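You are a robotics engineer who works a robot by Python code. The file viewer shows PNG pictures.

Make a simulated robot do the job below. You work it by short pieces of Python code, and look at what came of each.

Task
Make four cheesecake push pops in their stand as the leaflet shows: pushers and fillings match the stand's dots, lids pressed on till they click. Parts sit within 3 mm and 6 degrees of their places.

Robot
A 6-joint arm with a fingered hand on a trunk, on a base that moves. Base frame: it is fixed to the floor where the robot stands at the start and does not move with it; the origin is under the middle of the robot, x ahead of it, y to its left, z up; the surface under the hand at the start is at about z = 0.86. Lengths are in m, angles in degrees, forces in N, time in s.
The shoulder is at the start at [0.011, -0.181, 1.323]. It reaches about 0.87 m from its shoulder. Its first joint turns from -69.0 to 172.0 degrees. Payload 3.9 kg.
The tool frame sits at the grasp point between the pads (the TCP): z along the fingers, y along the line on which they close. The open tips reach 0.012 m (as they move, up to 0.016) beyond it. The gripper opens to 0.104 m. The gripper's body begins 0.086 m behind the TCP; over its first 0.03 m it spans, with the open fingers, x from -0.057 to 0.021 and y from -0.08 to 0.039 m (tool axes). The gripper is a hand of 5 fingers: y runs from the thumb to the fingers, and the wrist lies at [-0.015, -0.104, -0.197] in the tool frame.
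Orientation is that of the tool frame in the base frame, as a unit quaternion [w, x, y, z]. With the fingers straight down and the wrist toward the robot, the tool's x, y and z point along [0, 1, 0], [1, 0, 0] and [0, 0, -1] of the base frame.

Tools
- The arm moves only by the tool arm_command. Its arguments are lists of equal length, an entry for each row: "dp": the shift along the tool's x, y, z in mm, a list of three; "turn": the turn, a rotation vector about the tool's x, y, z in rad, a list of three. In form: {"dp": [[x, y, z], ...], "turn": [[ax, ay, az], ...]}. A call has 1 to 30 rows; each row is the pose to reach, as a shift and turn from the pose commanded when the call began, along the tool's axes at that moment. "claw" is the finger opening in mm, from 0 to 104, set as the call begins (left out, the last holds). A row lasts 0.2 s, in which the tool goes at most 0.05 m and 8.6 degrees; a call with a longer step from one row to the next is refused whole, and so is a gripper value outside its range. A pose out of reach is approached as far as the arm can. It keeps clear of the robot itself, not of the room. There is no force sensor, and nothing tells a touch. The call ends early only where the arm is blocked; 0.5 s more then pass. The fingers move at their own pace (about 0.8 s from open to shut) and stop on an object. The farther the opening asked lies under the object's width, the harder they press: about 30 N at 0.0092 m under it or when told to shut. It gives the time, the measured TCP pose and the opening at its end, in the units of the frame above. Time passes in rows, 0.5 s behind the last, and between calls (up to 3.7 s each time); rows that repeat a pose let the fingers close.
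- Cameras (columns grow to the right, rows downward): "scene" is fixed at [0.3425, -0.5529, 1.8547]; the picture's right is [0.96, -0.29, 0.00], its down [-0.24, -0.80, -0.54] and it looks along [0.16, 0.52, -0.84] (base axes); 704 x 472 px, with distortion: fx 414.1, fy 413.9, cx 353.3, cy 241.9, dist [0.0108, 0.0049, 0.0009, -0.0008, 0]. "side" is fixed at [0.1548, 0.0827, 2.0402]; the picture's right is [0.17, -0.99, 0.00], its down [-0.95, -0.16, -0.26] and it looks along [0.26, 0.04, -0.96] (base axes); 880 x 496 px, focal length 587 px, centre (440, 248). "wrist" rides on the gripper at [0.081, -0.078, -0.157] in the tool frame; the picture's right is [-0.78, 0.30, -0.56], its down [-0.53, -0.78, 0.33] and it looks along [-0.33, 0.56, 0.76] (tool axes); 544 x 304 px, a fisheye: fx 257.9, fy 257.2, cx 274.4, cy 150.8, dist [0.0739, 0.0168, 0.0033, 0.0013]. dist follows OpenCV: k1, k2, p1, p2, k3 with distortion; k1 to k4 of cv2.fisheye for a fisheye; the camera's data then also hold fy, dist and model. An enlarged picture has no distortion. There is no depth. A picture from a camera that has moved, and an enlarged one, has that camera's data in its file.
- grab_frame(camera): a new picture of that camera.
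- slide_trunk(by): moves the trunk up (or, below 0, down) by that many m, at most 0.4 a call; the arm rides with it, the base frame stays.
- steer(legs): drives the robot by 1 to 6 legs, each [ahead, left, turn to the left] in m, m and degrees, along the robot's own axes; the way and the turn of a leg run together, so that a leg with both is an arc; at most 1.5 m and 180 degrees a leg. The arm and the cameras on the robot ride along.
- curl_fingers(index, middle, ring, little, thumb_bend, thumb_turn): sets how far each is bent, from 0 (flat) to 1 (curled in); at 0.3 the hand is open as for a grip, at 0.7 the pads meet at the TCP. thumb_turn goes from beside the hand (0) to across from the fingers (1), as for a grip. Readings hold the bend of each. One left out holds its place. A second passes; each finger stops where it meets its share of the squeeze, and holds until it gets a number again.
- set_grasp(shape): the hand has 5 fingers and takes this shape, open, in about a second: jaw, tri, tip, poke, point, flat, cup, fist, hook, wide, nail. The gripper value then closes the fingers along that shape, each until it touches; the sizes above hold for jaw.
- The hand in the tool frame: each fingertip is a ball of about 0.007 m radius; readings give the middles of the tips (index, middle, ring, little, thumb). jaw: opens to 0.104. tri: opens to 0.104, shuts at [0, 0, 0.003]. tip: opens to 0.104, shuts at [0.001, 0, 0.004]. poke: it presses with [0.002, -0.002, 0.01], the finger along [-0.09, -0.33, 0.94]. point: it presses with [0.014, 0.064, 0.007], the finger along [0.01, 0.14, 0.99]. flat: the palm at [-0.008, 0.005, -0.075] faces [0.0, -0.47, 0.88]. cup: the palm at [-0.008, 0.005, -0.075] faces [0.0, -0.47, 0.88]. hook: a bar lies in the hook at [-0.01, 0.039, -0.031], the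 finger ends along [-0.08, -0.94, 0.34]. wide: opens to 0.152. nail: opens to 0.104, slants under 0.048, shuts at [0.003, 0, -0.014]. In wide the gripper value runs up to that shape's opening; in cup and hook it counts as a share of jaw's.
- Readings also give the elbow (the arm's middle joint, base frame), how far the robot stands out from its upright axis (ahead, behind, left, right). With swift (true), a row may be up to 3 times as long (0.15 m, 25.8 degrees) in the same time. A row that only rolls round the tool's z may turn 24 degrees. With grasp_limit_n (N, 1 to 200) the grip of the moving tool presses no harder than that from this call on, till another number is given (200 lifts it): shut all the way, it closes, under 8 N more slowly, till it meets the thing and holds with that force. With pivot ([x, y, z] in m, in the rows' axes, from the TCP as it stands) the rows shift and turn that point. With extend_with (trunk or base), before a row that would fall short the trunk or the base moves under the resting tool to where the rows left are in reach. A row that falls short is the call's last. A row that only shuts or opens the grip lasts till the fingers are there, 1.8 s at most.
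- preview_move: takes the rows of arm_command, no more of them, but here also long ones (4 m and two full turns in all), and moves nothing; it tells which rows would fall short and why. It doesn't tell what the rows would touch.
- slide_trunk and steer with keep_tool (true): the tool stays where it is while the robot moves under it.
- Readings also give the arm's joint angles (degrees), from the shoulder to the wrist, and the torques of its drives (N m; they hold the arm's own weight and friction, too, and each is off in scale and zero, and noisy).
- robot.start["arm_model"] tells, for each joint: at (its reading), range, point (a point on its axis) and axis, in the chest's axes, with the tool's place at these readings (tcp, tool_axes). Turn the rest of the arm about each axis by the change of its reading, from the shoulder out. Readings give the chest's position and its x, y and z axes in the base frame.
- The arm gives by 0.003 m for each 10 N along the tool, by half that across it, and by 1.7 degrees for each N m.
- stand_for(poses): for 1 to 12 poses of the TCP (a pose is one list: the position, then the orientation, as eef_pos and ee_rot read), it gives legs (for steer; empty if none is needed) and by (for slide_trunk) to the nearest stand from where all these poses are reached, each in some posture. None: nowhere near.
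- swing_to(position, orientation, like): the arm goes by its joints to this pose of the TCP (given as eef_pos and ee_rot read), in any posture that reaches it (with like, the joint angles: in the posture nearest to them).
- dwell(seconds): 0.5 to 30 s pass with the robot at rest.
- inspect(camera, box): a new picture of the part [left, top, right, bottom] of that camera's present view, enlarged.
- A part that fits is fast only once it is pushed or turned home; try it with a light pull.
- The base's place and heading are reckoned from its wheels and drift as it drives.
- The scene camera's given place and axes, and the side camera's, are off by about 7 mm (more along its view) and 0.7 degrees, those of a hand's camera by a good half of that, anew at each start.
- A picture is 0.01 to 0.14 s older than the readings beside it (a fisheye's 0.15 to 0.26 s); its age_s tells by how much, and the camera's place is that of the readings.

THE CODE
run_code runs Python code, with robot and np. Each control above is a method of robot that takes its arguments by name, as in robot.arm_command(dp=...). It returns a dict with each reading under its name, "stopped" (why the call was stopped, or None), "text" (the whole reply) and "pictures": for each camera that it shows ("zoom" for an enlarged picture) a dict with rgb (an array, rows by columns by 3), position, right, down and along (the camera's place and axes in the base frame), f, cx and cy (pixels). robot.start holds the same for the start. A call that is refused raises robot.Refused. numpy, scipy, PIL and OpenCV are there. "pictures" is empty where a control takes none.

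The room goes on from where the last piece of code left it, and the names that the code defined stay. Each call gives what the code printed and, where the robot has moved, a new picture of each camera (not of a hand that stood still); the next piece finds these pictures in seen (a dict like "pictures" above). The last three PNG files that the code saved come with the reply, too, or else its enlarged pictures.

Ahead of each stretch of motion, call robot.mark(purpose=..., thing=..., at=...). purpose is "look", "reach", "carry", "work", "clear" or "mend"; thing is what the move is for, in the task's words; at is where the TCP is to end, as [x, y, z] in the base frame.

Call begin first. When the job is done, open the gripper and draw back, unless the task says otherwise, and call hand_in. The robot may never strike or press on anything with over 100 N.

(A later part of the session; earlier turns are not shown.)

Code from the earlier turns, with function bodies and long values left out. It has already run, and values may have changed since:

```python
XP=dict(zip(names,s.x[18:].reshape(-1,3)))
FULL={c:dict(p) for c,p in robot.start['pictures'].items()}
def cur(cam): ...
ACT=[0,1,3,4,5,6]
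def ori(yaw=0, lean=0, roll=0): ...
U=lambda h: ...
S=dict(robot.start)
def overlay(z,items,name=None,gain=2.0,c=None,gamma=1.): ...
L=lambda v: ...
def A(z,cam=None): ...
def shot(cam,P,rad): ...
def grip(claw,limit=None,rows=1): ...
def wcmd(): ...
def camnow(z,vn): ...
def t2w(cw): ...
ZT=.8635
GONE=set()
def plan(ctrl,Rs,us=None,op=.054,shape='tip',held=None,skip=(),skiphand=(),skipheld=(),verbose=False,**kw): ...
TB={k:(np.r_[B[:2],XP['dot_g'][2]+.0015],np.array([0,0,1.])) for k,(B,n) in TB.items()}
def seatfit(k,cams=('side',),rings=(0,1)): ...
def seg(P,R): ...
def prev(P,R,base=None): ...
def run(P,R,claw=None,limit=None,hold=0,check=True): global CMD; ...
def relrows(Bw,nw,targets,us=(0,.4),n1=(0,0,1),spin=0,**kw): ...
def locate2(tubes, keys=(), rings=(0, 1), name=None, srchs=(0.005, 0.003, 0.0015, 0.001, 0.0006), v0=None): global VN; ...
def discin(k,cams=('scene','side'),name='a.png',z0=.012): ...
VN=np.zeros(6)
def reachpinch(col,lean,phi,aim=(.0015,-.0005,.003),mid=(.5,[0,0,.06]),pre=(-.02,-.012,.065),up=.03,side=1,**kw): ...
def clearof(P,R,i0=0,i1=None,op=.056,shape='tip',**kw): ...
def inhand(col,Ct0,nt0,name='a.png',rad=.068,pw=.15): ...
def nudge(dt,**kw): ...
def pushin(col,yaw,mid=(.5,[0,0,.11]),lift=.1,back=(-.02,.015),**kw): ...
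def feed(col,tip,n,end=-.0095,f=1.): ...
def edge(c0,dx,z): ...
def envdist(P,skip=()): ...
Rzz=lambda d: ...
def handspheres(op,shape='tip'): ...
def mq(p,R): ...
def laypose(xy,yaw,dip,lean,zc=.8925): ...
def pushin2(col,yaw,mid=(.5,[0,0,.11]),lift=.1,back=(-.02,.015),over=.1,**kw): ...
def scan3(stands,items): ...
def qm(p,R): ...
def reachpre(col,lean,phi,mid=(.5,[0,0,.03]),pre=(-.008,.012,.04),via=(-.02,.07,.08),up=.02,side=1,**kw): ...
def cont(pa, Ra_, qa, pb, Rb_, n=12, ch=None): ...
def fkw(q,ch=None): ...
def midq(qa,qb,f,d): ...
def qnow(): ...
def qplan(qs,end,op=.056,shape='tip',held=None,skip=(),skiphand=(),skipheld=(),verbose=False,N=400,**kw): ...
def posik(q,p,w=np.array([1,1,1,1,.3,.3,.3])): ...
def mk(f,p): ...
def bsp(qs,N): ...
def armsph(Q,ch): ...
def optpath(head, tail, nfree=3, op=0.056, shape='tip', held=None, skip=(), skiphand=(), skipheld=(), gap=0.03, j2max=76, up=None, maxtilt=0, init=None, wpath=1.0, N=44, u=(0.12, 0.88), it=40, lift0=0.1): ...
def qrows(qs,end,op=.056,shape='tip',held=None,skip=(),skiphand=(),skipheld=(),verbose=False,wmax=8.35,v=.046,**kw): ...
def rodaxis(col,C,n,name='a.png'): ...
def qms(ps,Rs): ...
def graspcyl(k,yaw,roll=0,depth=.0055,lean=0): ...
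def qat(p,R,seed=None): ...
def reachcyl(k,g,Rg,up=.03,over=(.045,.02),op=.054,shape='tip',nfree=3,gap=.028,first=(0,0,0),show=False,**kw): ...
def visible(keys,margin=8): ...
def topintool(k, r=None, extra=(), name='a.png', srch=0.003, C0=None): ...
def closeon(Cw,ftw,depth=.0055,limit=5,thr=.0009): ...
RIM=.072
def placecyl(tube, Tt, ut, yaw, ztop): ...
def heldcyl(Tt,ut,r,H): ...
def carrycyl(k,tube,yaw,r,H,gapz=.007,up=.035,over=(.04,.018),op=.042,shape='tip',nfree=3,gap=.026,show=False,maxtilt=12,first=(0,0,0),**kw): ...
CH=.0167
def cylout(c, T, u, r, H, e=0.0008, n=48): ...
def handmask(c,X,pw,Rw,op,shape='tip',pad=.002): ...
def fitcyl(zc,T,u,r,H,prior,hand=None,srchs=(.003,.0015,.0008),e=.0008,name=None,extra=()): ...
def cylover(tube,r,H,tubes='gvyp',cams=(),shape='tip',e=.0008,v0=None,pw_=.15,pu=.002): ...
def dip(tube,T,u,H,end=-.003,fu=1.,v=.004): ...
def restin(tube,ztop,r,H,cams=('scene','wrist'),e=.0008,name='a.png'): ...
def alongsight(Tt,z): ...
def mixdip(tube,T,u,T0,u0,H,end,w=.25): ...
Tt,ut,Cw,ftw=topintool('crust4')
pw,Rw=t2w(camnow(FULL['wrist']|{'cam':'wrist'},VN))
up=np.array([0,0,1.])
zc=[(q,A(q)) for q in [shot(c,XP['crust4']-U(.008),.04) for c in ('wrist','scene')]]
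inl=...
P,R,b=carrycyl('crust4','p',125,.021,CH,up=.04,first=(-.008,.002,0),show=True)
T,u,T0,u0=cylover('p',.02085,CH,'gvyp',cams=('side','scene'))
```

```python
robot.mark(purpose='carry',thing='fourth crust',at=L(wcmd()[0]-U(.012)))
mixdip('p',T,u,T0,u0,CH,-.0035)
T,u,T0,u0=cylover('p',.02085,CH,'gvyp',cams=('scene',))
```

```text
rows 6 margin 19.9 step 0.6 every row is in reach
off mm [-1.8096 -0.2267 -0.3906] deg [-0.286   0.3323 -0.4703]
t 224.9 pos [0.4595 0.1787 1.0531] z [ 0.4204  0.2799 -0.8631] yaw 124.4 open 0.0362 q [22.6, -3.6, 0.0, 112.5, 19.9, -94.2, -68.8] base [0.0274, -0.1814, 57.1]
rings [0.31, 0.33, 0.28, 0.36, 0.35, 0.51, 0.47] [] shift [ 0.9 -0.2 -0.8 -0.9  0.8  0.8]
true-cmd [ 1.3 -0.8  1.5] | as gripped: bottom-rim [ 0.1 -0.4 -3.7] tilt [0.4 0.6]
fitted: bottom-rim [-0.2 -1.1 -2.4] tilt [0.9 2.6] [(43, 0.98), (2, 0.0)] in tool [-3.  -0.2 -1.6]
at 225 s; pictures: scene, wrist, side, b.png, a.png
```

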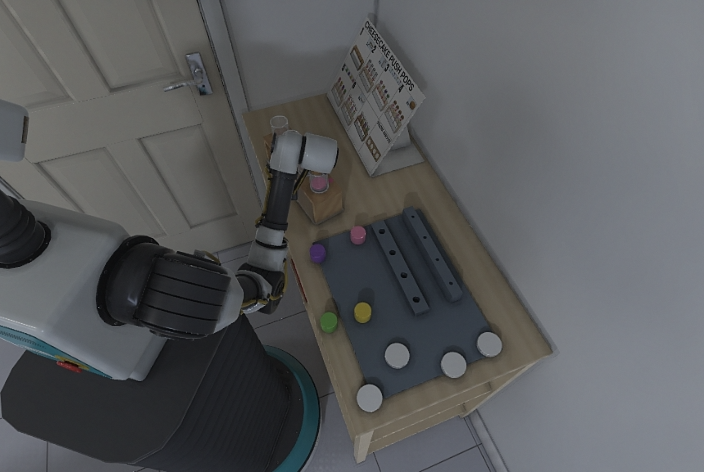

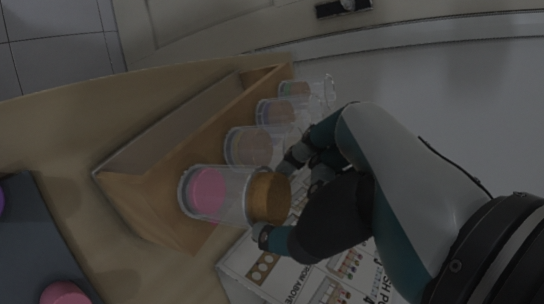

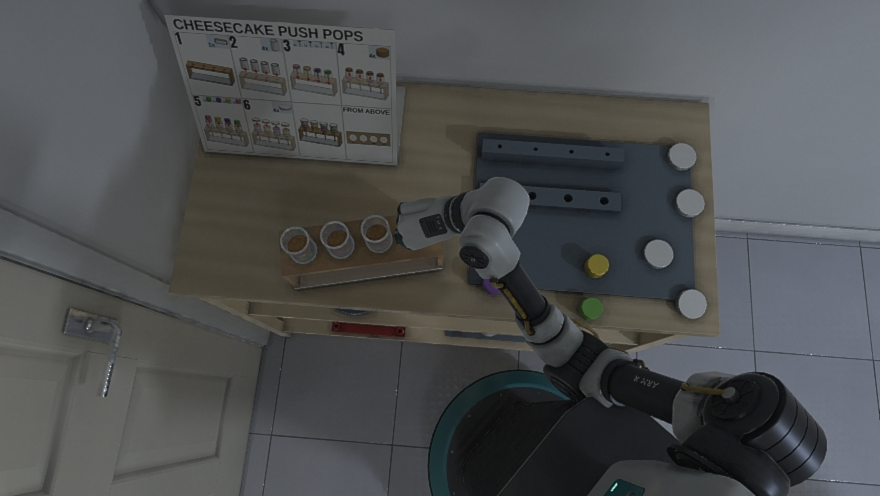

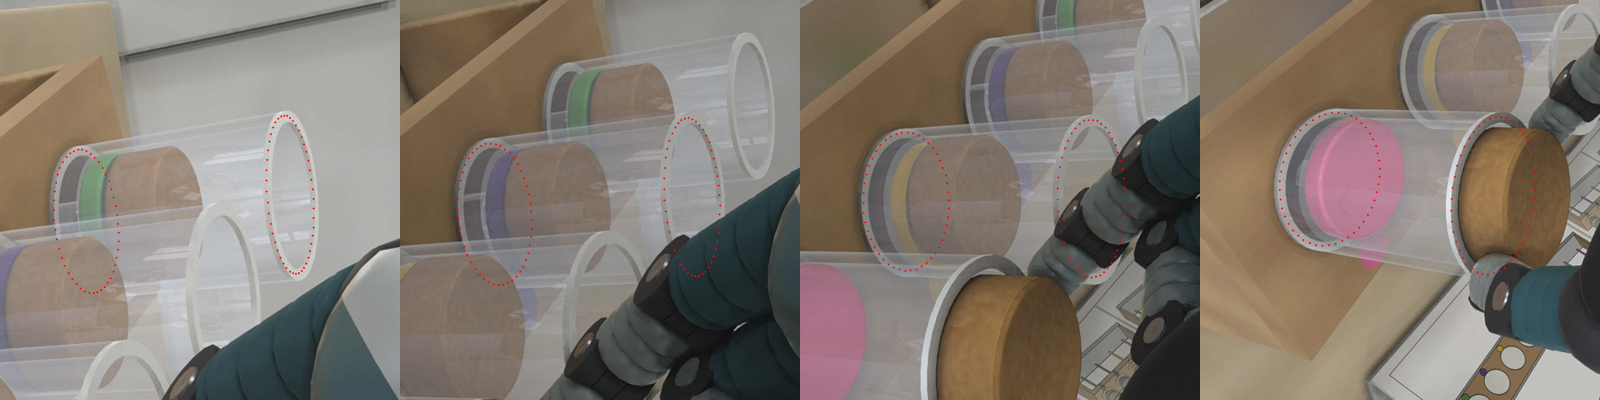

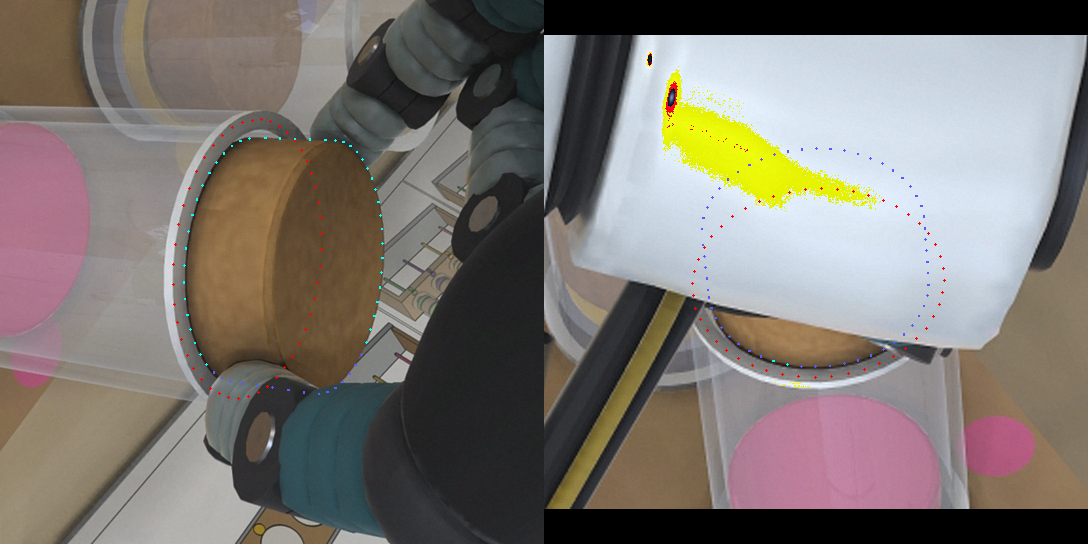

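```python
robot.mark(purpose='clear',thing='fourth crust',at=L(wcmd()[0]))
grip(54)
cur('side');cur('scene');cw=locate2(['g','v','y','p'])
restin('p',.0152+CH,.02085,CH,cams=('wrist','scene'))
up=np.array([0,0,1.])
for k in ('fill_p','fill_v','fill_y','fill_g'): print(k,XP[k])
z=shot('side',(XP['fill_y']+XP['fill_g'])/2,.09); overlay(z,[('circ',XP[k],.021) for k in ('fill_y','fill_g')],name='b.png')
z=shot('scene',(XP['fill_y']+XP['fill_g'])/2,.09); overlay(z,[('circ',XP[k],.021) for k in ('fill_y','fill_g')],name='c.png')
```

```text
t 226.3 pos [0.4597 0.1788 1.0533] z [ 0.4204  0.2799 -0.8631] yaw 124.4 open 0.0547 q [22.6, -3.6, 0.0, 112.5, 19.9, -94.3, -68.7] base [0.0274, -0.1814, 57.1]
[[-0.0006, 0.0344, 0.0045], [-0.0095, -0.0033, -0.0474], [-0.0247, -0.0075, -0.0574], [-0.0358, -0.0079, -0.0621], [-0.0002, -0.0351, 0.0027]] [0.49, 0.93, 0.96, 0.97, 0.49, 1.0]
rings [0.25, 0.31, 0.43, 0.43, 0.38, 0.54, 0.64] [] shift [ 1.1  0.3  0.  -0.4  0.7  1. ]
in tube p top [-0.4 -2.4 33.3] tilt [-0.2 -1.6] [(58, 0.95), (41, 0.61)]
fill_p [0.5378 0.0469 0.9028]
fill_v [0.4147 0.0203 0.903 ]
fill_y [ 0.483  -0.1793  0.9029]
fill_g [ 0.3956 -0.1777  0.8953]
at 226 s; pictures: scene, wrist, side, a.png, b.png, c.png
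```

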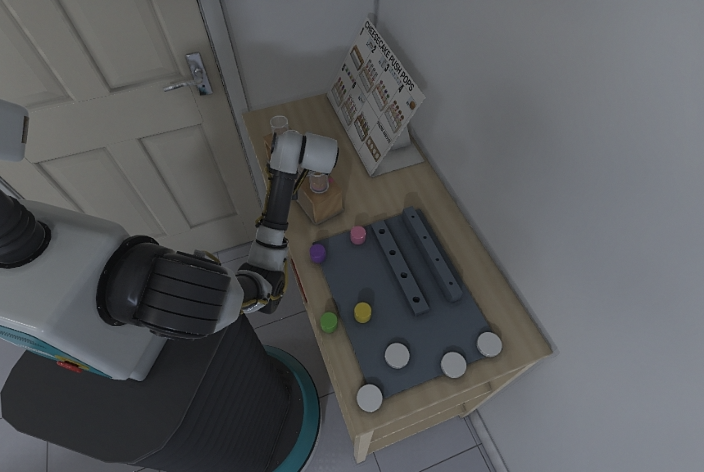

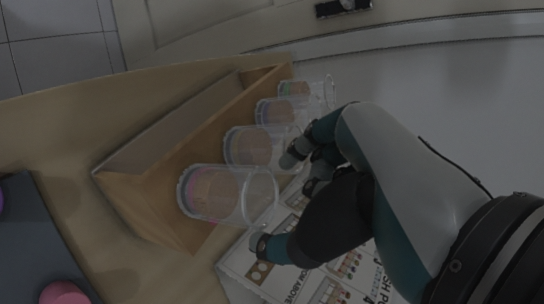

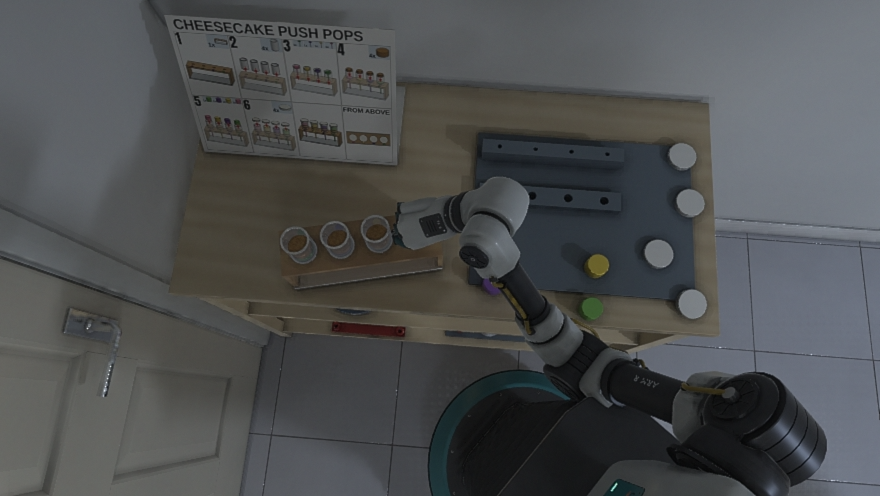

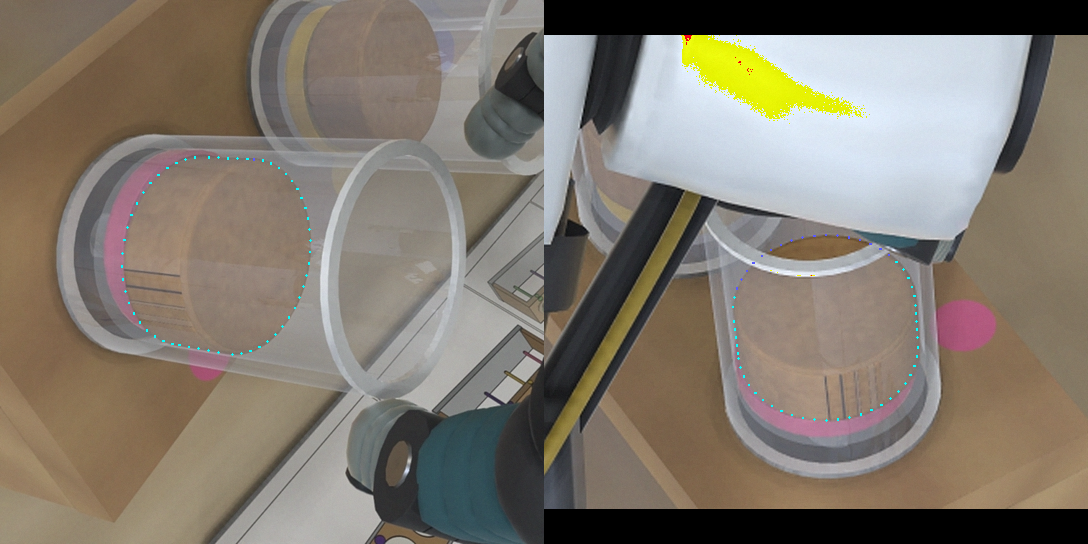

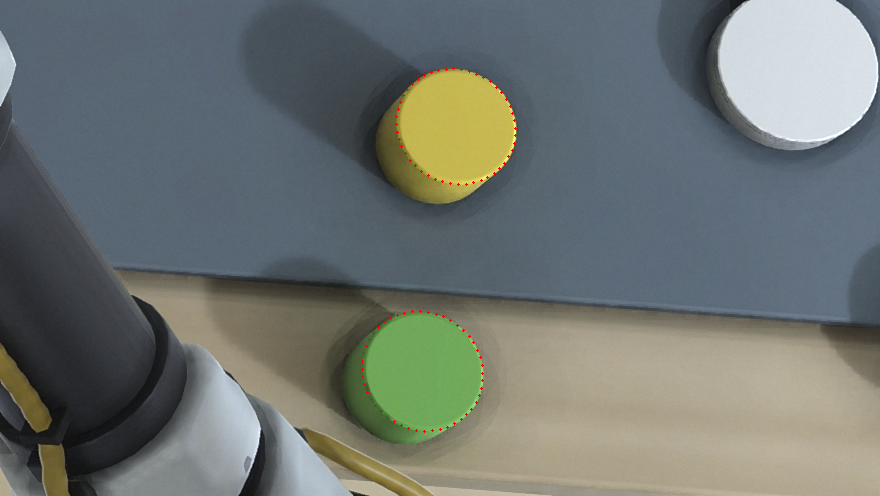

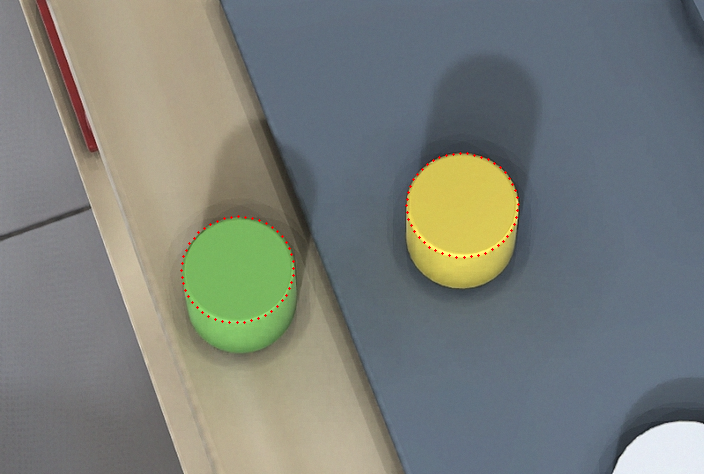

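```python
for k in 'gvyp': print(k,(TB[k][0]-XP['h_'+k])[:2]*1000)
for k in ('fill_p','fill_v','fill_y','fill_g'):
    for r in (0,12,24,-12):
        ys=list(range(-30,121,15)); Rs=[ori(y,0,r) for y in ys]; p=XP[k]-U(.002); q,m=qms([p]*len(ys),Rs); q2,m2=qms([p+U(.04)]*len(ys),Rs)
        mm=np.minimum(m,m2); i=mm.argmax()
        print(k,r,dict(zip(ys,mm.clip(-9).round().astype(int).tolist())),np.round(q[i,ACT]).astype(int))
for k in 'gvyp':
    for r in (0,12,24):
        ys=list(range(30,121,10)); Rs=[ori(y,0,r) for y in ys]; p=TB[k][0]+U(.085); q,m=qms([p]*len(ys),Rs); q2,m2=qms([p+U(.05)]*len(ys),Rs)
        print(k,r,dict(zip(ys,np.minimum(m,m2).clip(-9).round().astype(int).tolist())),np.round(q[4,ACT]).astype(int))
```

```text
g [-1.22   -1.3249]
v [-0.9126 -0.6668]
y [ 0.2107 -0.3313]
p [-0.7925 -1.5402]
fill_p 0 {-30: 6, -15: 3, 0: 3, 15: 7, 30: 13, 45: 22, 60: 33, 75: 36, 90: 37, 105: 33, 120: 25} [  7  25 100  43 -73 -29]
fill_p 12 {-30: -1, -15: 0, 0: 5, 15: 13, 30: 24, 45: 34, 60: 36, 75: 40, 90: 35, 105: 26, 120: 16} [  7  28  98  47 -70 -11]
fill_p 24 {-30: -7, -15: -2, 0: 7, 15: 20, 30: 33, 45: 35, 60: 40, 75: 43, 90: 32, 105: 19, 120: 8} [ 10  32  90  63 -70 -12]
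fill_p -12 {-30: 8, -15: 8, 0: 4, 15: 2, 30: 4, 45: 8, 60: 17, 75: 28, 90: 34, 105: 36, 120: 35} [  5  24 102  43 -72 -47]
fill_v 0 {-30: -9, -15: -9, 0: -9, 15: -9, 30: -9, 45: -9, 60: -9, 75: -1, 90: 15, 105: 20, 120: 24} [ -1  20 115  51 -88 -49]
fill_v 12 {-30: -9, -15: -9, 0: -9, 15: -9, 30: -9, 45: -9, 60: 6, 75: 18, 90: 22, 105: 27, 120: 18} [ -1  23 112  55 -85 -31]
fill_v 24 {-30: -9, -15: -9, 0: -9, 15: -9, 30: -9, 45: 7, 60: 18, 75: 22, 90: 28, 105: 25, 120: 11} [ -3  27 110  62 -77 -15]
fill_v -12 {-30: -9, -15: -9, 0: -9, 15: -9, 30: -9, 45: -9, 60: -9, 75: -9, 90: -9, 105: 9, 120: 18} [ -8  16 121  41 -80 -55]
fill_y 0 {-30: 5, -15: 7, 0: 9, 15: 8, 30: -9, 45: -9, 60: -9, 75: -9, 90: -9, 105: -9, 120: -9} [-33  23 127 -16 -80  74]
fill_y 12 {-30: 1, -15: 9, 0: 9, 15: -9, 30: -9, 45: -9, 60: -9, 75: -9, 90: -9, 105: -9, 120: -9} [-37  23 127 -19 -77  95]
fill_y 24 {-30: -3, -15: 10, 0: -9, 15: -9, 30: -9, 45: -9, 60: -9, 75: -9, 90: -9, 105: -9, 120: 3} [-46  29 126 -23 -61 114]
fill_y -12 {-30: -1, -15: 4, 0: 4, 15: 9, 30: 9, 45: -9, 60: -9, 75: -9, 90: -9, 105: -9, 120: -9} [-30  19 126 -20 -80  51]
fill_g 0 {-30: -9, -15: -9, 0: -9, 15: -9, 30: -9, 45: 3, 60: -9, 75: -9, 90: -9, 105: -9, 120: -9} [-53  27 135  -8 -49  43]
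fill_g 12 {-30: -9, -15: -9, 0: -9, 15: -9, 30: -3, 45: -9, 60: -9, 75: -9, 90: -9, 105: -9, 120: -9} [-57  32 132 -13 -42  71]
fill_g 24 {-30: -9, -15: -9, 0: -9, 15: -3, 30: -9, 45: -9, 60: -9, 75: -9, 90: -9, 105: -9, 120: -9} [-60  30 128 -26 -35  98]
fill_g -12 {-30: -9, -15: -9, 0: -9, 15: -9, 30: -9, 45: -9, 60: -8, 75: -9, 90: -9, 105: -9, 120: -9} [-51  20 135  -9 -50  16]
g 0 {30: -4, 40: -4, 50: -3, 60: -1, 70: 1, 80: 3, 90: 5, 100: 7, 110: 9, 120: -9} [ 54 -22  52 -14 -70   1]
g 12 {30: -8, 40: -5, 50: -1, 60: 2, 70: 5, 80: 7, 90: 9, 100: 11, 110: -9, 120: -9} [ 54 -18  54   0 -72   2]
g 24 {30: -9, 40: -5, 50: 2, 60: 7, 70: 9, 80: 12, 90: 10, 100: -9, 110: -9, 120: -9} [ 53 -13  55  15 -72   4]
v 0 {30: -9, 40: -9, 50: -9, 60: -7, 70: -2, 80: 3, 90: 8, 100: 10, 110: 12, 120: 14} [ 43 -20  74 -12 -81  -6]
v 12 {30: -9, 40: -9, 50: -5, 60: 1, 70: 8, 80: 11, 90: 13, 100: 15, 110: 17, 120: 17} [ 43 -14  76   3 -83  -2]
v 24 {30: -9, 40: -7, 50: 2, 60: 11, 70: 14, 80: 17, 90: 18, 100: 20, 110: 10, 120: -9} [ 43  -9  76  18 -83   3]
y 0 {30: -9, 40: -9, 50: -9, 60: -6, 70: 0, 80: 7, 90: 14, 100: 12, 110: 10, 120: 7} [ 35 -15  90  -7 -89 -10]
y 12 {30: -9, 40: -9, 50: -2, 60: 6, 70: 14, 80: 15, 90: 13, 100: 11, 110: 8, 120: 6} [ 36  -8  91   9 -92  -3]
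y 24 {30: -9, 40: -2, 50: 8, 60: 18, 70: 18, 80: 16, 90: 14, 100: 11, 110: 8, 120: 6} [ 35  -2  91  25 -91   4]
p 0 {30: -9, 40: -9, 50: -6, 60: 1, 70: 9, 80: 9, 90: 8, 100: 6, 110: 4, 120: 2} [ 28  -8 104   0 -96 -11]
p 12 {30: -9, 40: -1, 50: 8, 60: 12, 70: 10, 80: 9, 90: 8, 100: 6, 110: 3, 120: -1} [ 28   1 105  18 -97  -1]
p 24 {30: -1, 40: 10, 50: 16, 60: 16, 70: 15, 80: 13, 90: 10, 100: 6, 110: 2, 120: -2} [ 28   9 103  36 -94   8]
at 226 s; pictures: none, as the robot has not moved
```

```python
FH=.032
g,Rg=graspcyl('fill_p',85,roll=0,depth=.006); g=g+np.array([.0008,.0015,0])
P,R=reachcyl('fill_p',g,Rg,op=.057,up=.035,show=True,nfree=2)
```

```text
rows 19 margin 18.0 step 8.7 j2 max 25 end [  7.  24. 100.  39. -72. -24.]
  clear [(5, 'hand', 'fill_p', 'row 15', 'sph 11'), (11, 'hand', 'tube p', 'row 0', 'sph 0'), (14, 'hand', 'tube y', 'row 0', 'sph 0'), (19, 'hand', 'tray', 'row 18', 'sph 0')]
[[ 462  178 1061   23   -2  113   21  -94  -68]
 [ 468  173 1069   22   -2  116   21  -93  -67]
 [ 477  162 1071   19    0  118   20  -89  -66]
 [ 489  146 1072   14    2  122   19  -82  -65]
 [ 502  122 1072    8    4  126   16  -74  -64]
 [ 522   97 1059    6    6  125   10  -72  -62]
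 [ 532   92 1042    9    5  121    7  -78  -59]
 [ 537   90 1025   13    6  117    7  -84  -55]
 [ 540   86 1006   14    8  113   10  -87  -49]
 [ 542   79  986   14   12  110   17  -86  -42]
 [ 542   70  968   12   16  108   24  -84  -34]
 [ 541   61  953   11   20  107   31  -81  -28]
 [ 539   54  940    9   23  106   36  -78  -24]
 [ 538   49  924    7   25  104   39  -75  -22]
 [ 538   48  909    7   24  102   39  -73  -23]
 [ 538   48  902    7   24  101   39  -72  -23]
 [ 538   48  901    7   24  101   39  -72  -24]
 [ 538   48  900    7   24  101   39  -72  -24]
 [ 538   48  900    7   24  100   39  -72  -24]]
(True, 'every row is in reach')
at 226 s; pictures: scene, wrist, side
```

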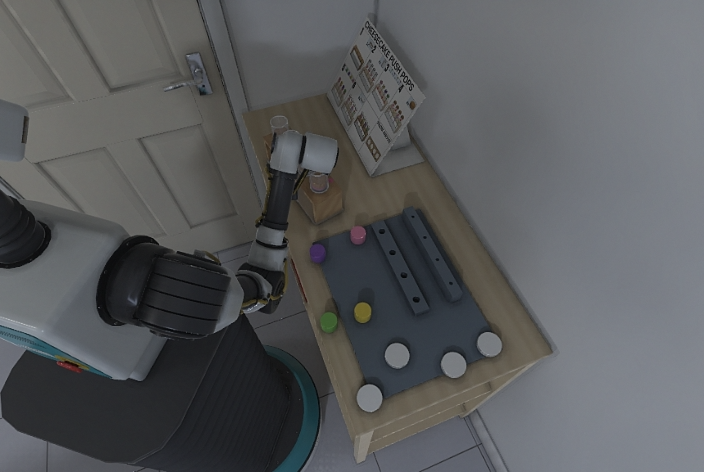

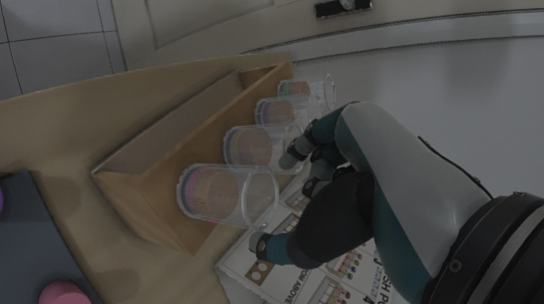

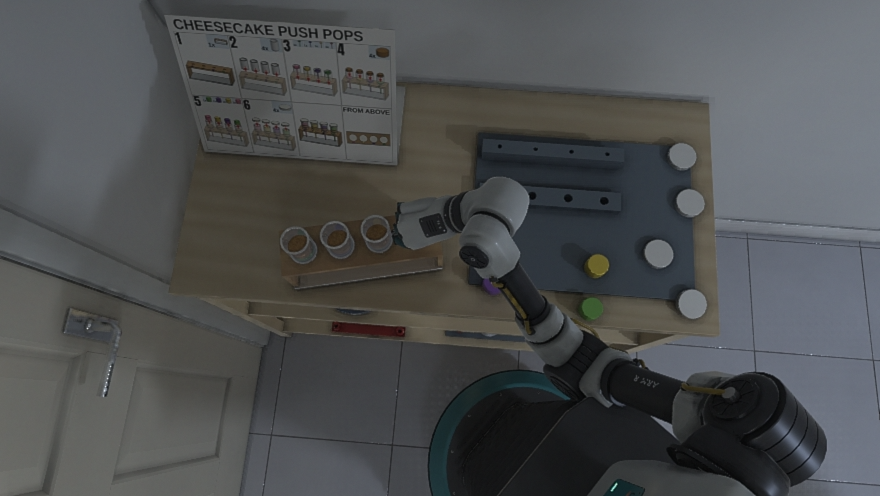

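```python
a,R0=wcmd()
P,R=plan([a+U(.028),np.array([.52,.085,1.055]),g+[0,.004,.07],g+U(.03),g],[Rg],us=(.08,.8),op=.057,skiphand=('table',),verbose=True,v=.04,wmax=8.3); print(prev(P,R))
```

```text
rows 15 margin 18.5 step 9.4 end [  7.  24. 100.  39. -72. -24.]
  clear [(5, 'hand', 'fill_p', 'row 11', 'sph 11'), (11, 'hand', 'tube p', 'row 0', 'sph 0'), (15, 'hand', 'tube y', 'row 0', 'sph 0'), (19, 'hand', 'tray', 'row 14', 'sph 0')]
[[ 462  178 1062   23   -2  113   22  -95  -68]
 [ 469  166 1071   23    1  115   24  -97  -66]
 [ 483  144 1071   22    6  117   29  -96  -59]
 [ 497  120 1065   20   13  118   34  -95  -49]
 [ 510   98 1053   17   19  118   37  -92  -40]
 [ 521   81 1037   15   23  117   40  -89  -32]
 [ 529   68 1014   12   26  115   41  -86  -25]
 [ 534   57  983   10   27  111   41  -82  -20]
 [ 538   50  951    8   26  107   41  -78  -18]
 [ 538   48  926    7   25  104   40  -75  -21]
 [ 538   48  909    7   24  102   39  -73  -23]
 [ 538   48  902    7   24  101   39  -72  -23]
 [ 538   48  901    7   24  101   39  -72  -24]
 [ 538   48  900    7   24  101   39  -72  -24]
 [ 538   48  900    7   24  100   39  -72  -24]]
(True, 'every row is in reach')
at 226 s; pictures: scene, wrist, side
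```

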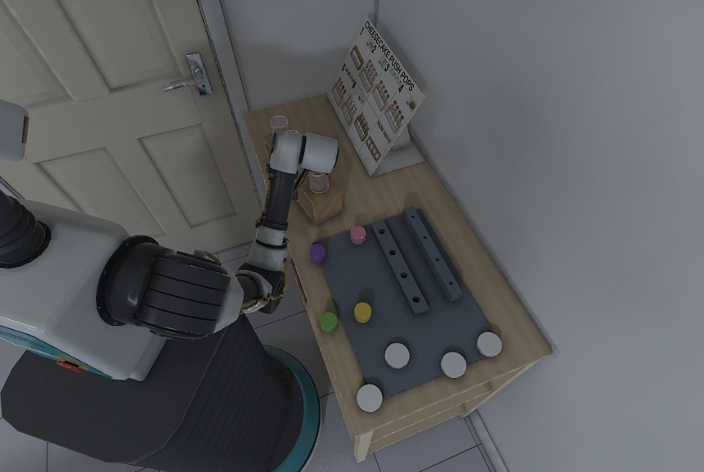

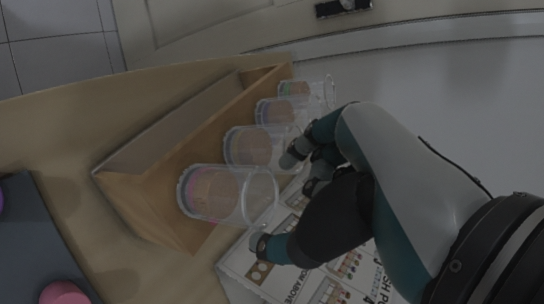

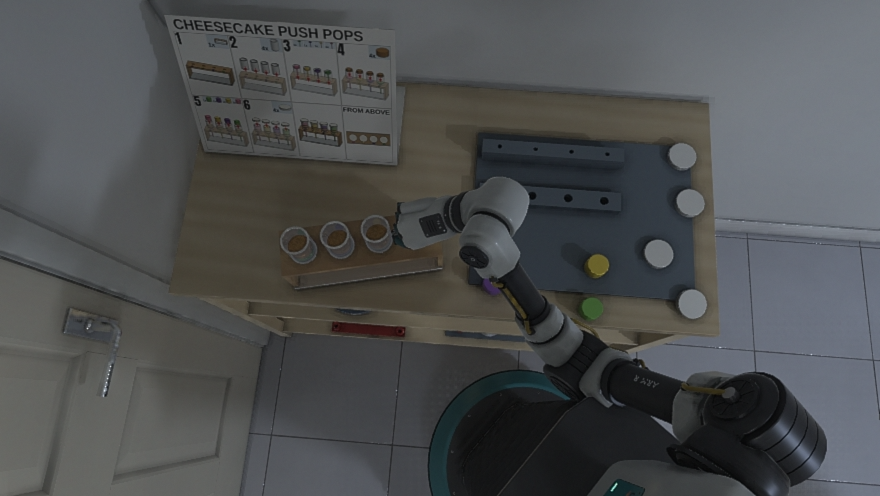

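```python
robot.mark(purpose='reach',thing='pink filling',at=L(g))
run(P,R,claw=57)
Tt,ut,Cw,ftw=topintool('fill_p')
for k in 'gvyp': seatfit(k,cams=('side','scene'))
zc=[(q,A(q)) for q in [shot(c,XP['fill_g']-U(.016),.04) for c in ('side','scene')]]
for H in (.0315,.032,.0325,.033,.0335):
  for r in (.0208,.021):
    T0=np.r_[XP['fill_g'][:2],ZT+H]; T,u,inl=fitcyl(zc,T0,up,r,H,lambda T,m:np.r_[np.tile((m-up)*.05,4)],e=.001); print(H,r,np.round((T-T0)*1000,2),inl)
```

```text
rows 15 margin 18.5 step 9.4 every row is in reach
off mm [-2.2665 -0.8114  0.3957] deg [-0.2186  0.2393 -0.0959]
t 230.4 pos [0.5357 0.0467 0.9007] z [-0.0042 -0.0038 -1.    ] yaw 84.7 open 0.0573 q [6.7, 22.9, 0.0, 101.1, 38.3, -73.1, -23.1] base [0.0274, -0.1814, 57.1]
located by [('fill_v', 0.78)] shift [-0.4 -1.2 -0.3  0.2 -0.1  0.1] res 0.3
side [ 0.5 -0.   0. ] 0.41; scene [-1.6 -2.5  0. ] 0.37; wrist [-0.6  0.2  0. ] 0.8 dia 41.9 true-cmd [-1.1 -2.1  0.1]
top in tool [ 0.3718 -0.2735 -2.3562] tips below top [6.8712 5.4428] mid of tips - centre [ 0.2621 -0.2374] tilt [-0.3094  0.3984 -0.0638]
tube g off hole mm [-1.2291 -1.4485] [0.57, 1.0, 0.25, 0.51]
tube v off hole mm [-1.3246 -0.2298] [0.54, 0.99, 0.29, 0.54]
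tube y off hole mm [ 0.1641 -0.5125] [0.54, 0.96, 0.32, 0.58]
tube p off hole mm [-0.8409 -1.1826] [0.47, 0.93, 0.38, 0.69]
0.0315 0.0208 [ 2.05 -1.65 -6.57] [(68, 0.41), (19, 0.47)]
0.0315 0.021 [ 1.71 -1.66 -6.11] [(68, 0.53), (18, 0.61)]
0.032 0.0208 [ 1.99 -1.59 -6.83] [(68, 0.44), (20, 0.45)]
0.032 0.021 [ 1.56 -1.5  -5.99] [(68, 0.54), (20, 0.4)]
0.0325 0.0208 [ 2.02 -1.61 -7.64] [(68, 0.46), (19, 0.37)]
0.0325 0.021 [ 2.03 -2.   -8.29] [(68, 0.76), (19, 0.47)]
0.033 0.0208 [ 2.05 -1.64 -8.21] [(70, 0.49), (21, 0.43)]
0.033 0.021 [ 1.44 -1.5  -6.69] [(70, 0.87), (20, 0.25)]
0.0335 0.0208 [ 2.   -1.62 -8.56] [(70, 0.53), (19, 0.42)]
0.0335 0.021 [ 1.25 -1.38 -6.34] [(70, 1.0), (19, 0.26)]
at 230 s; pictures: scene, wrist, side, a.png
```

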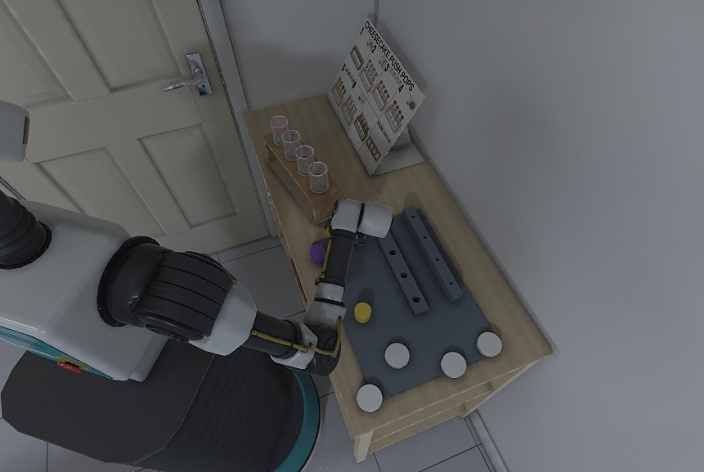

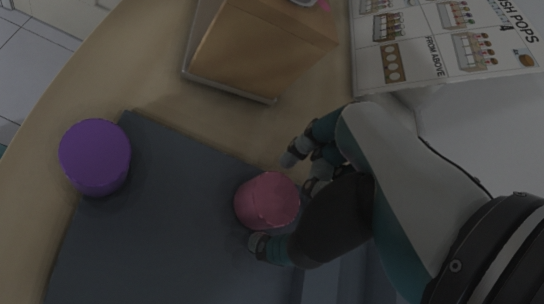

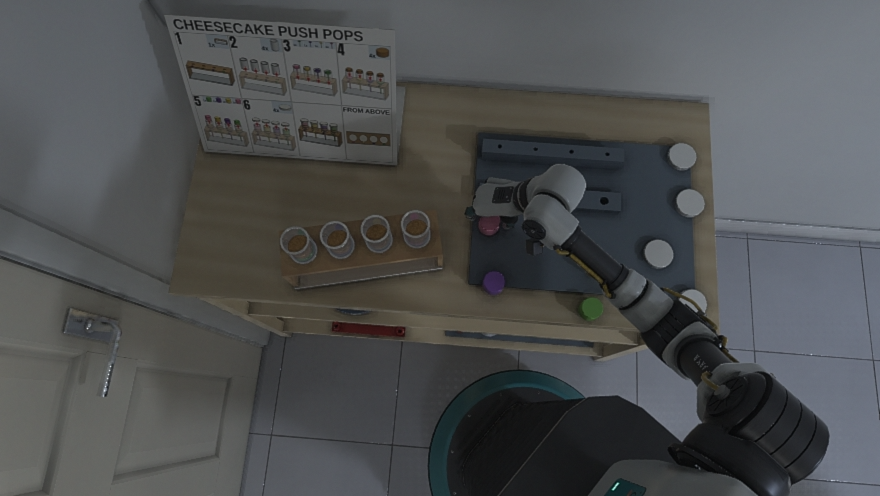

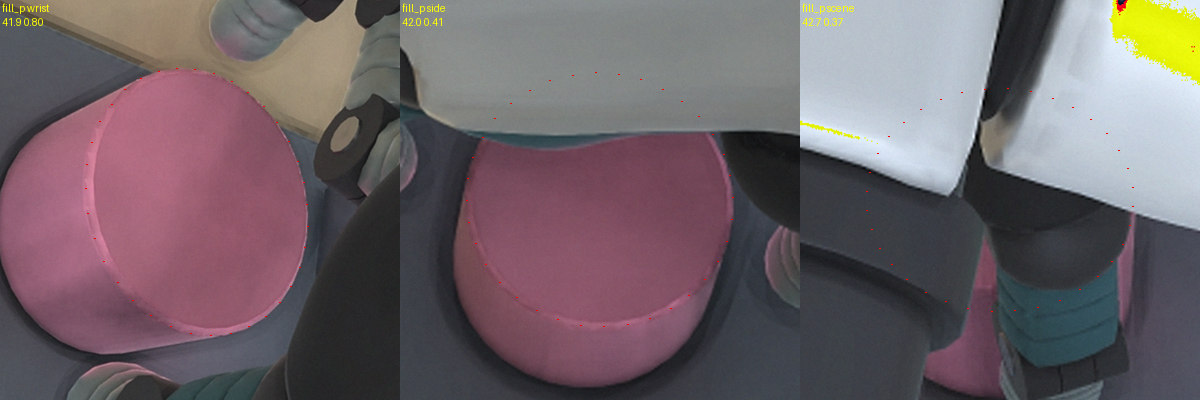

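```python
FH=.033
def heldfit(k,r,H,ztop,e=.001,cams=('wrist','side'),shape='tip'):
    pw,Rw=t2w(camnow(FULL['wrist']|{'cam':'wrist'},VN)); up=np.array([0,0,1.]); T0=np.r_[XP[k][:2],ztop]
    zc=[(q,A(q)) for q in [shot(c,T0-U(H/2),r+.022) for c in cams]]
    T,u,inl=fitcyl(zc,T0,up,r,H,lambda T,m:np.r_[[(T[2]-ztop)*.5]*4,np.tile((m-up)*.03,4)],hand=(pw,Rw,S['opening']+.004,shape),name='a.png',e=e)
    print('moved',np.round((T-T0)*1000,1),np.round(np.degrees(u[:2]),1),inl,'top in tool',np.round(Rw.T@(T-pw)*1000,1)); return Rw.T@(T-pw),Rw.T@up
grip(0,limit=5)
Tt,ut,Cw,ftw=topintool('fill_p')
Tt,ut=heldfit('fill_p',.021,FH,.9038)
P,R,b=carrycyl('fill_p','p',82,.021,FH,up=.045,nfree=2,show=True,over=(.035,.016))
```

```text
t 231.9 pos [0.5357 0.0466 0.9005] z [-0.0042 -0.0038 -1.    ] yaw 84.7 open 0.0366 q [6.7, 22.9, 0.0, 101.1, 38.3, -73.1, -23.1] base [0.0274, -0.1814, 57.1]
[[0.0003, 0.0241, 0.0045], [-0.0087, -0.0031, -0.0533], [-0.0238, -0.0065, -0.0609], [-0.0355, -0.0078, -0.0658], [-0.0001, -0.028, 0.0032]] [0.56, 0.97, 0.99, 1.0, 0.55, 1.0]
located by [('fill_v', 0.79)] shift [ 0.2 -1.6  0.2  0.2  0.1  0.2] res 0.3
side [-0.3 -0.3  0. ] 0.41; scene [-1.8 -2.2  0. ] 0.39; wrist [-0.3  0.2  0. ] 0.68 dia 42.2 true-cmd [-0.6 -1.4  0.1]
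top in tool [ 0.5383 -0.9448 -2.4313] tips below top [7.0834 5.4718] mid of tips - centre [ 0.306 -1.074] tilt [-0.3101  0.3813 -0.0709]
moved [-0.8  0.   0.2] [-0.1  0. ] [(51, 1.0), (36, 0.61)] top in tool [ 1.  -1.2 -3.7]
rows 14 margin 9.5 step 6.7 j2 max 25 end [  33.   -3.  104.   12. -103.  -18.]
  clear [(8, 'held', 'tray', 'row 0', 'sph 11'), (8, 'held', 'tube p', 'row 13', 'sph 10'), (26, 'hand', 'tube p', 'row 13', 'sph 0'), (27, 'hand', 'tray', 'row 0', 'sph 0')]
[[ 538   48  909    7   24  102   39  -73  -23]
 [ 538   49  926    7   25  104   40  -75  -21]
 [ 535   55  951    9   25  107   39  -79  -19]
 [ 528   70  981   12   22  109   36  -84  -17]
 [ 519   87 1020   16   19  113   33  -90  -15]
 [ 511  104 1061   21   15  116   28  -95  -14]
 [ 501  130 1092   26    9  115   22 -100  -15]
 [ 485  157 1103   32    2  110   17 -104  -16]
 [ 470  176 1103   35   -2  106   13 -106  -17]
 [ 465  181 1089   34   -3  105   12 -104  -17]
 [ 465  181 1082   33   -3  104   12 -103  -18]
 [ 465  181 1080   33   -3  104   12 -103  -18]
 [ 465  181 1080   33   -3  104   12 -103  -18]
 [ 465  181 1080   33   -3  104   12 -103  -18]]
  most tilt 6 (True, 'every row is in reach')
at 232 s; pictures: scene, wrist, side, a.png
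```

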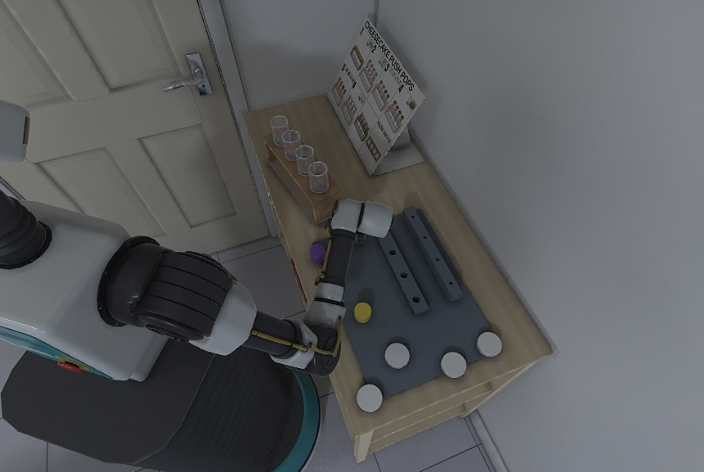

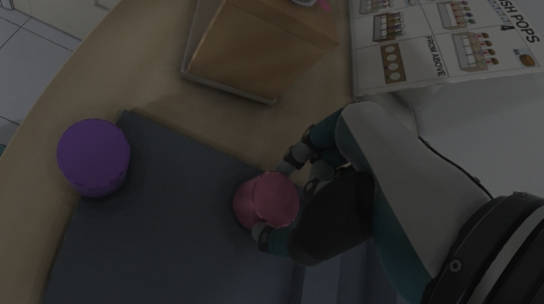

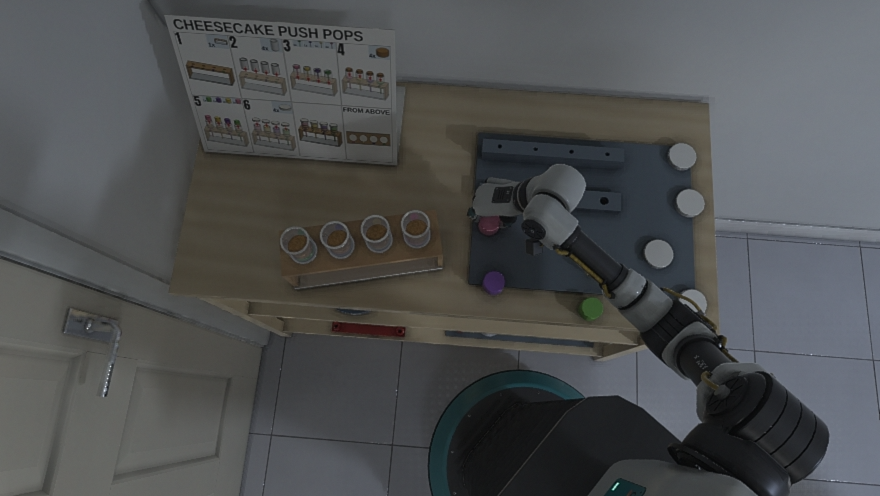

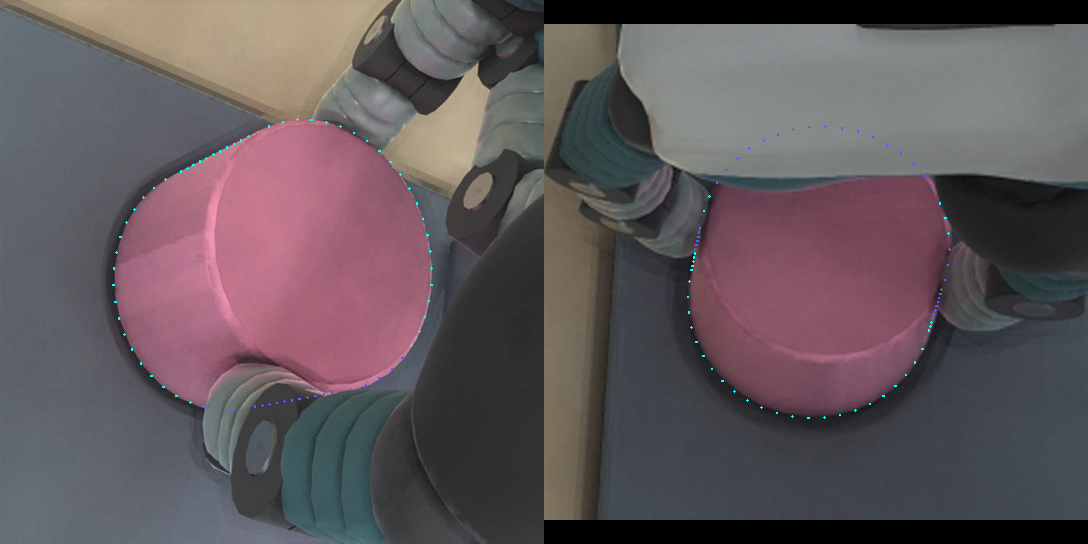

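```python
robot.mark(purpose='carry',thing='pink filling',at=L(b))
run(P,R); GONE.add('fill_p') if isinstance(GONE,set) else GONE.append('fill_p')
T,u,T0,u0=cylover('p',.021,FH,'gvyp',cams=('side','scene'),e=.001)
```

```text
rows 14 margin 9.5 step 6.7 every row is in reach
off mm [ 0.7821 -0.5102 -0.6843] deg [-0.1246  0.2086 -0.0832]
t 235.7 pos [0.466  0.1802 1.0792] z [-0.0106 -0.0073 -0.9999] yaw 81.7 open 0.0366 q [32.6, -3.8, 0.0, 104.2, 11.1, -102.9, -17.6] base [0.0274, -0.1814, 57.1]
rings [0.42, 0.74, 0.42, 0.86, 0.5, 0.93, 0.44, 0.4] [] shift [ 0.8  0.2 -0.4 -1.6 -1.7  1.5]
true-cmd [ 1.6 -0.7 -0.1] | as gripped: bottom-rim [ 1.5 -0.8  6.9] tilt [0.2 0.3]
fitted: bottom-rim [ 1.1 -0.4  6. ] tilt [1.1 0.1] [(52, 1.0), (38, 0.97), (49, 1.0)] in tool [ 1.  -0.9 -2.8]
at 236 s; pictures: scene, wrist, side, b.png, a.png
```

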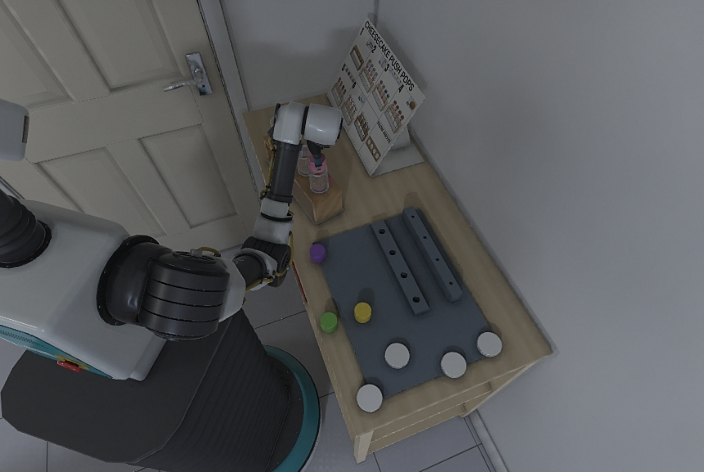

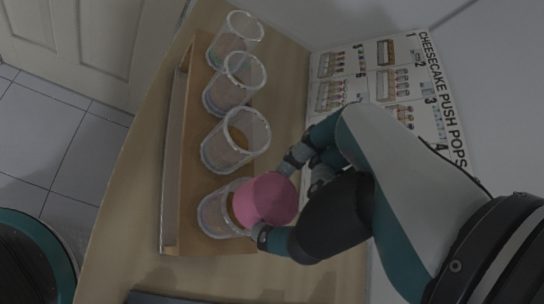

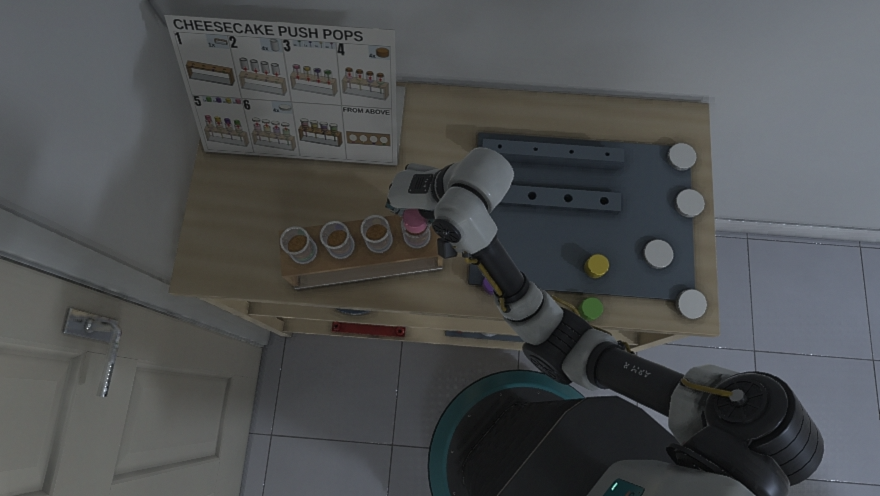

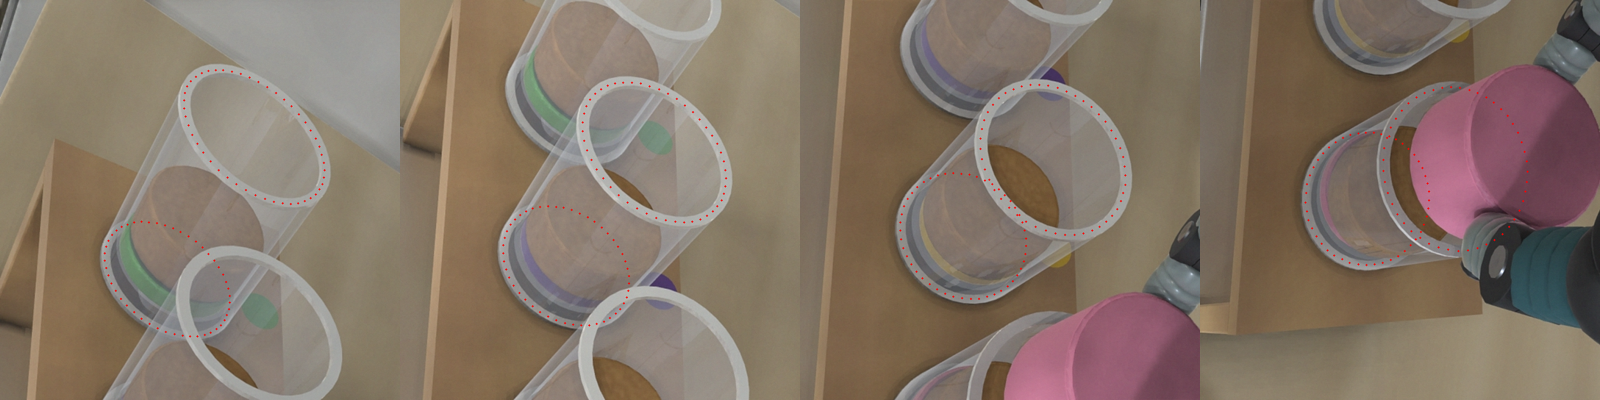

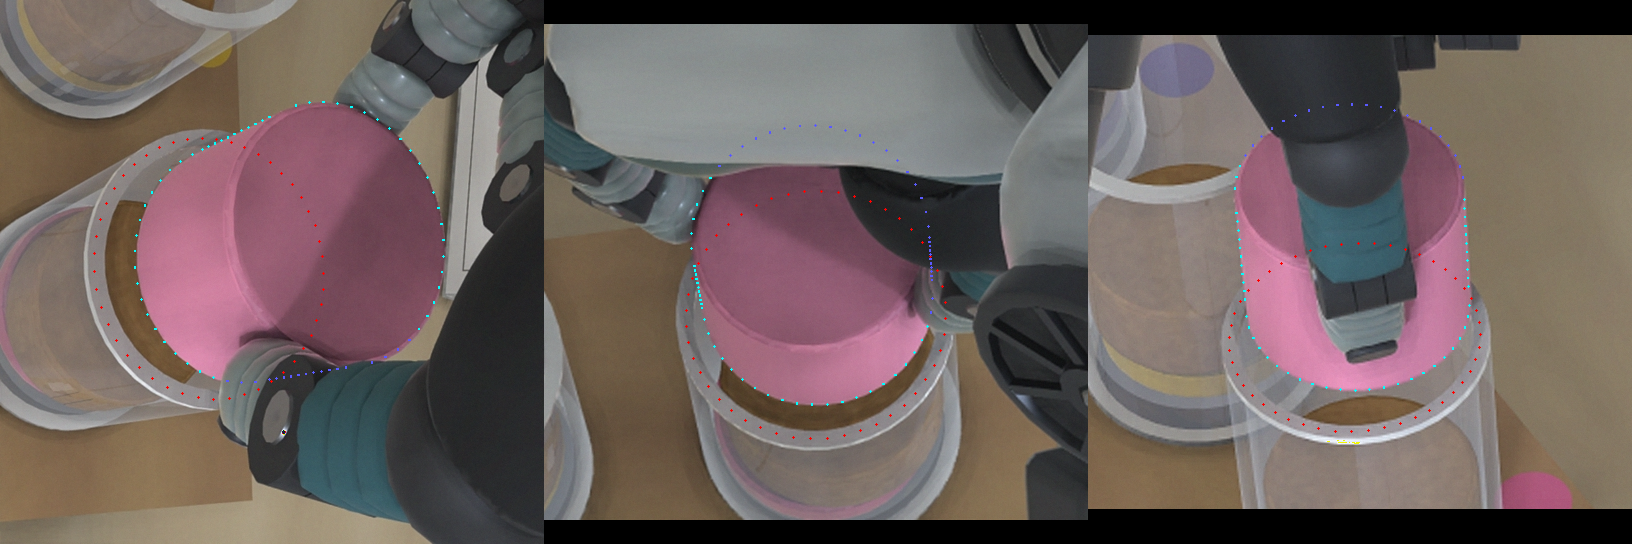

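```python
def dipfill(tube,T,u,T0,u0,end=-.0165):
    um=u*.8+u0*.2; um/=np.linalg.norm(um); bot=(T-u*FH)*.85+(T0-u0*FH)*.15; B=TB[tube][0]; z0=(bot-B)[2]-RIM
    P,R=relrows(bot,um,[B+U(RIM+z0*.8),B+U(RIM+z0*.5),B+U(RIM),B+U(RIM-.006),B+U(RIM+end)],us=(0,.15),v=.0055,v0=.003,acc=.0016); run(P,R)
robot.mark(purpose='carry',thing='pink filling',at=L(wcmd()[0]-U(.0225)))
dipfill('p',T,u,T0,u0)
T,u,T0,u0=cylover('p',.021,FH,'gvyp',cams=('side','scene'),e=.001)
```

```text
rows 9 margin 12.9 step 0.7 every row is in reach
off mm [-0.3216 -0.0147  0.0238] deg [-0.339   0.3092 -0.0832]
t 237.6 pos [0.4633 0.1811 1.0573] z [ 0.0034 -0.0083 -1.    ] yaw 81.7 open 0.0357 q [30.1, -4.7, 0.0, 103.5, 9.6, -99.4, -19.3] base [0.0274, -0.1814, 57.1]
rings [0.39, 0.46, 0.31, 0.85, 0.51, 0.94, 0.49, 0.32] [] shift [-0.2  0.8 -1.7  0.3 -0.6  1.8]
true-cmd [ 1.2 -1.   2.1] | as gripped: bottom-rim [ -0.1  -0.7 -13.5] tilt [-0.7  0.1]
fitted: bottom-rim [  0.5   0.1 -14.9] tilt [-0.8 -0.5] [(50, 0.86), (33, 0.61), (47, 0.6)] in tool [ 0.5 -0.7 -2.3]
at 238 s; pictures: scene, wrist, side, b.png, a.png
```

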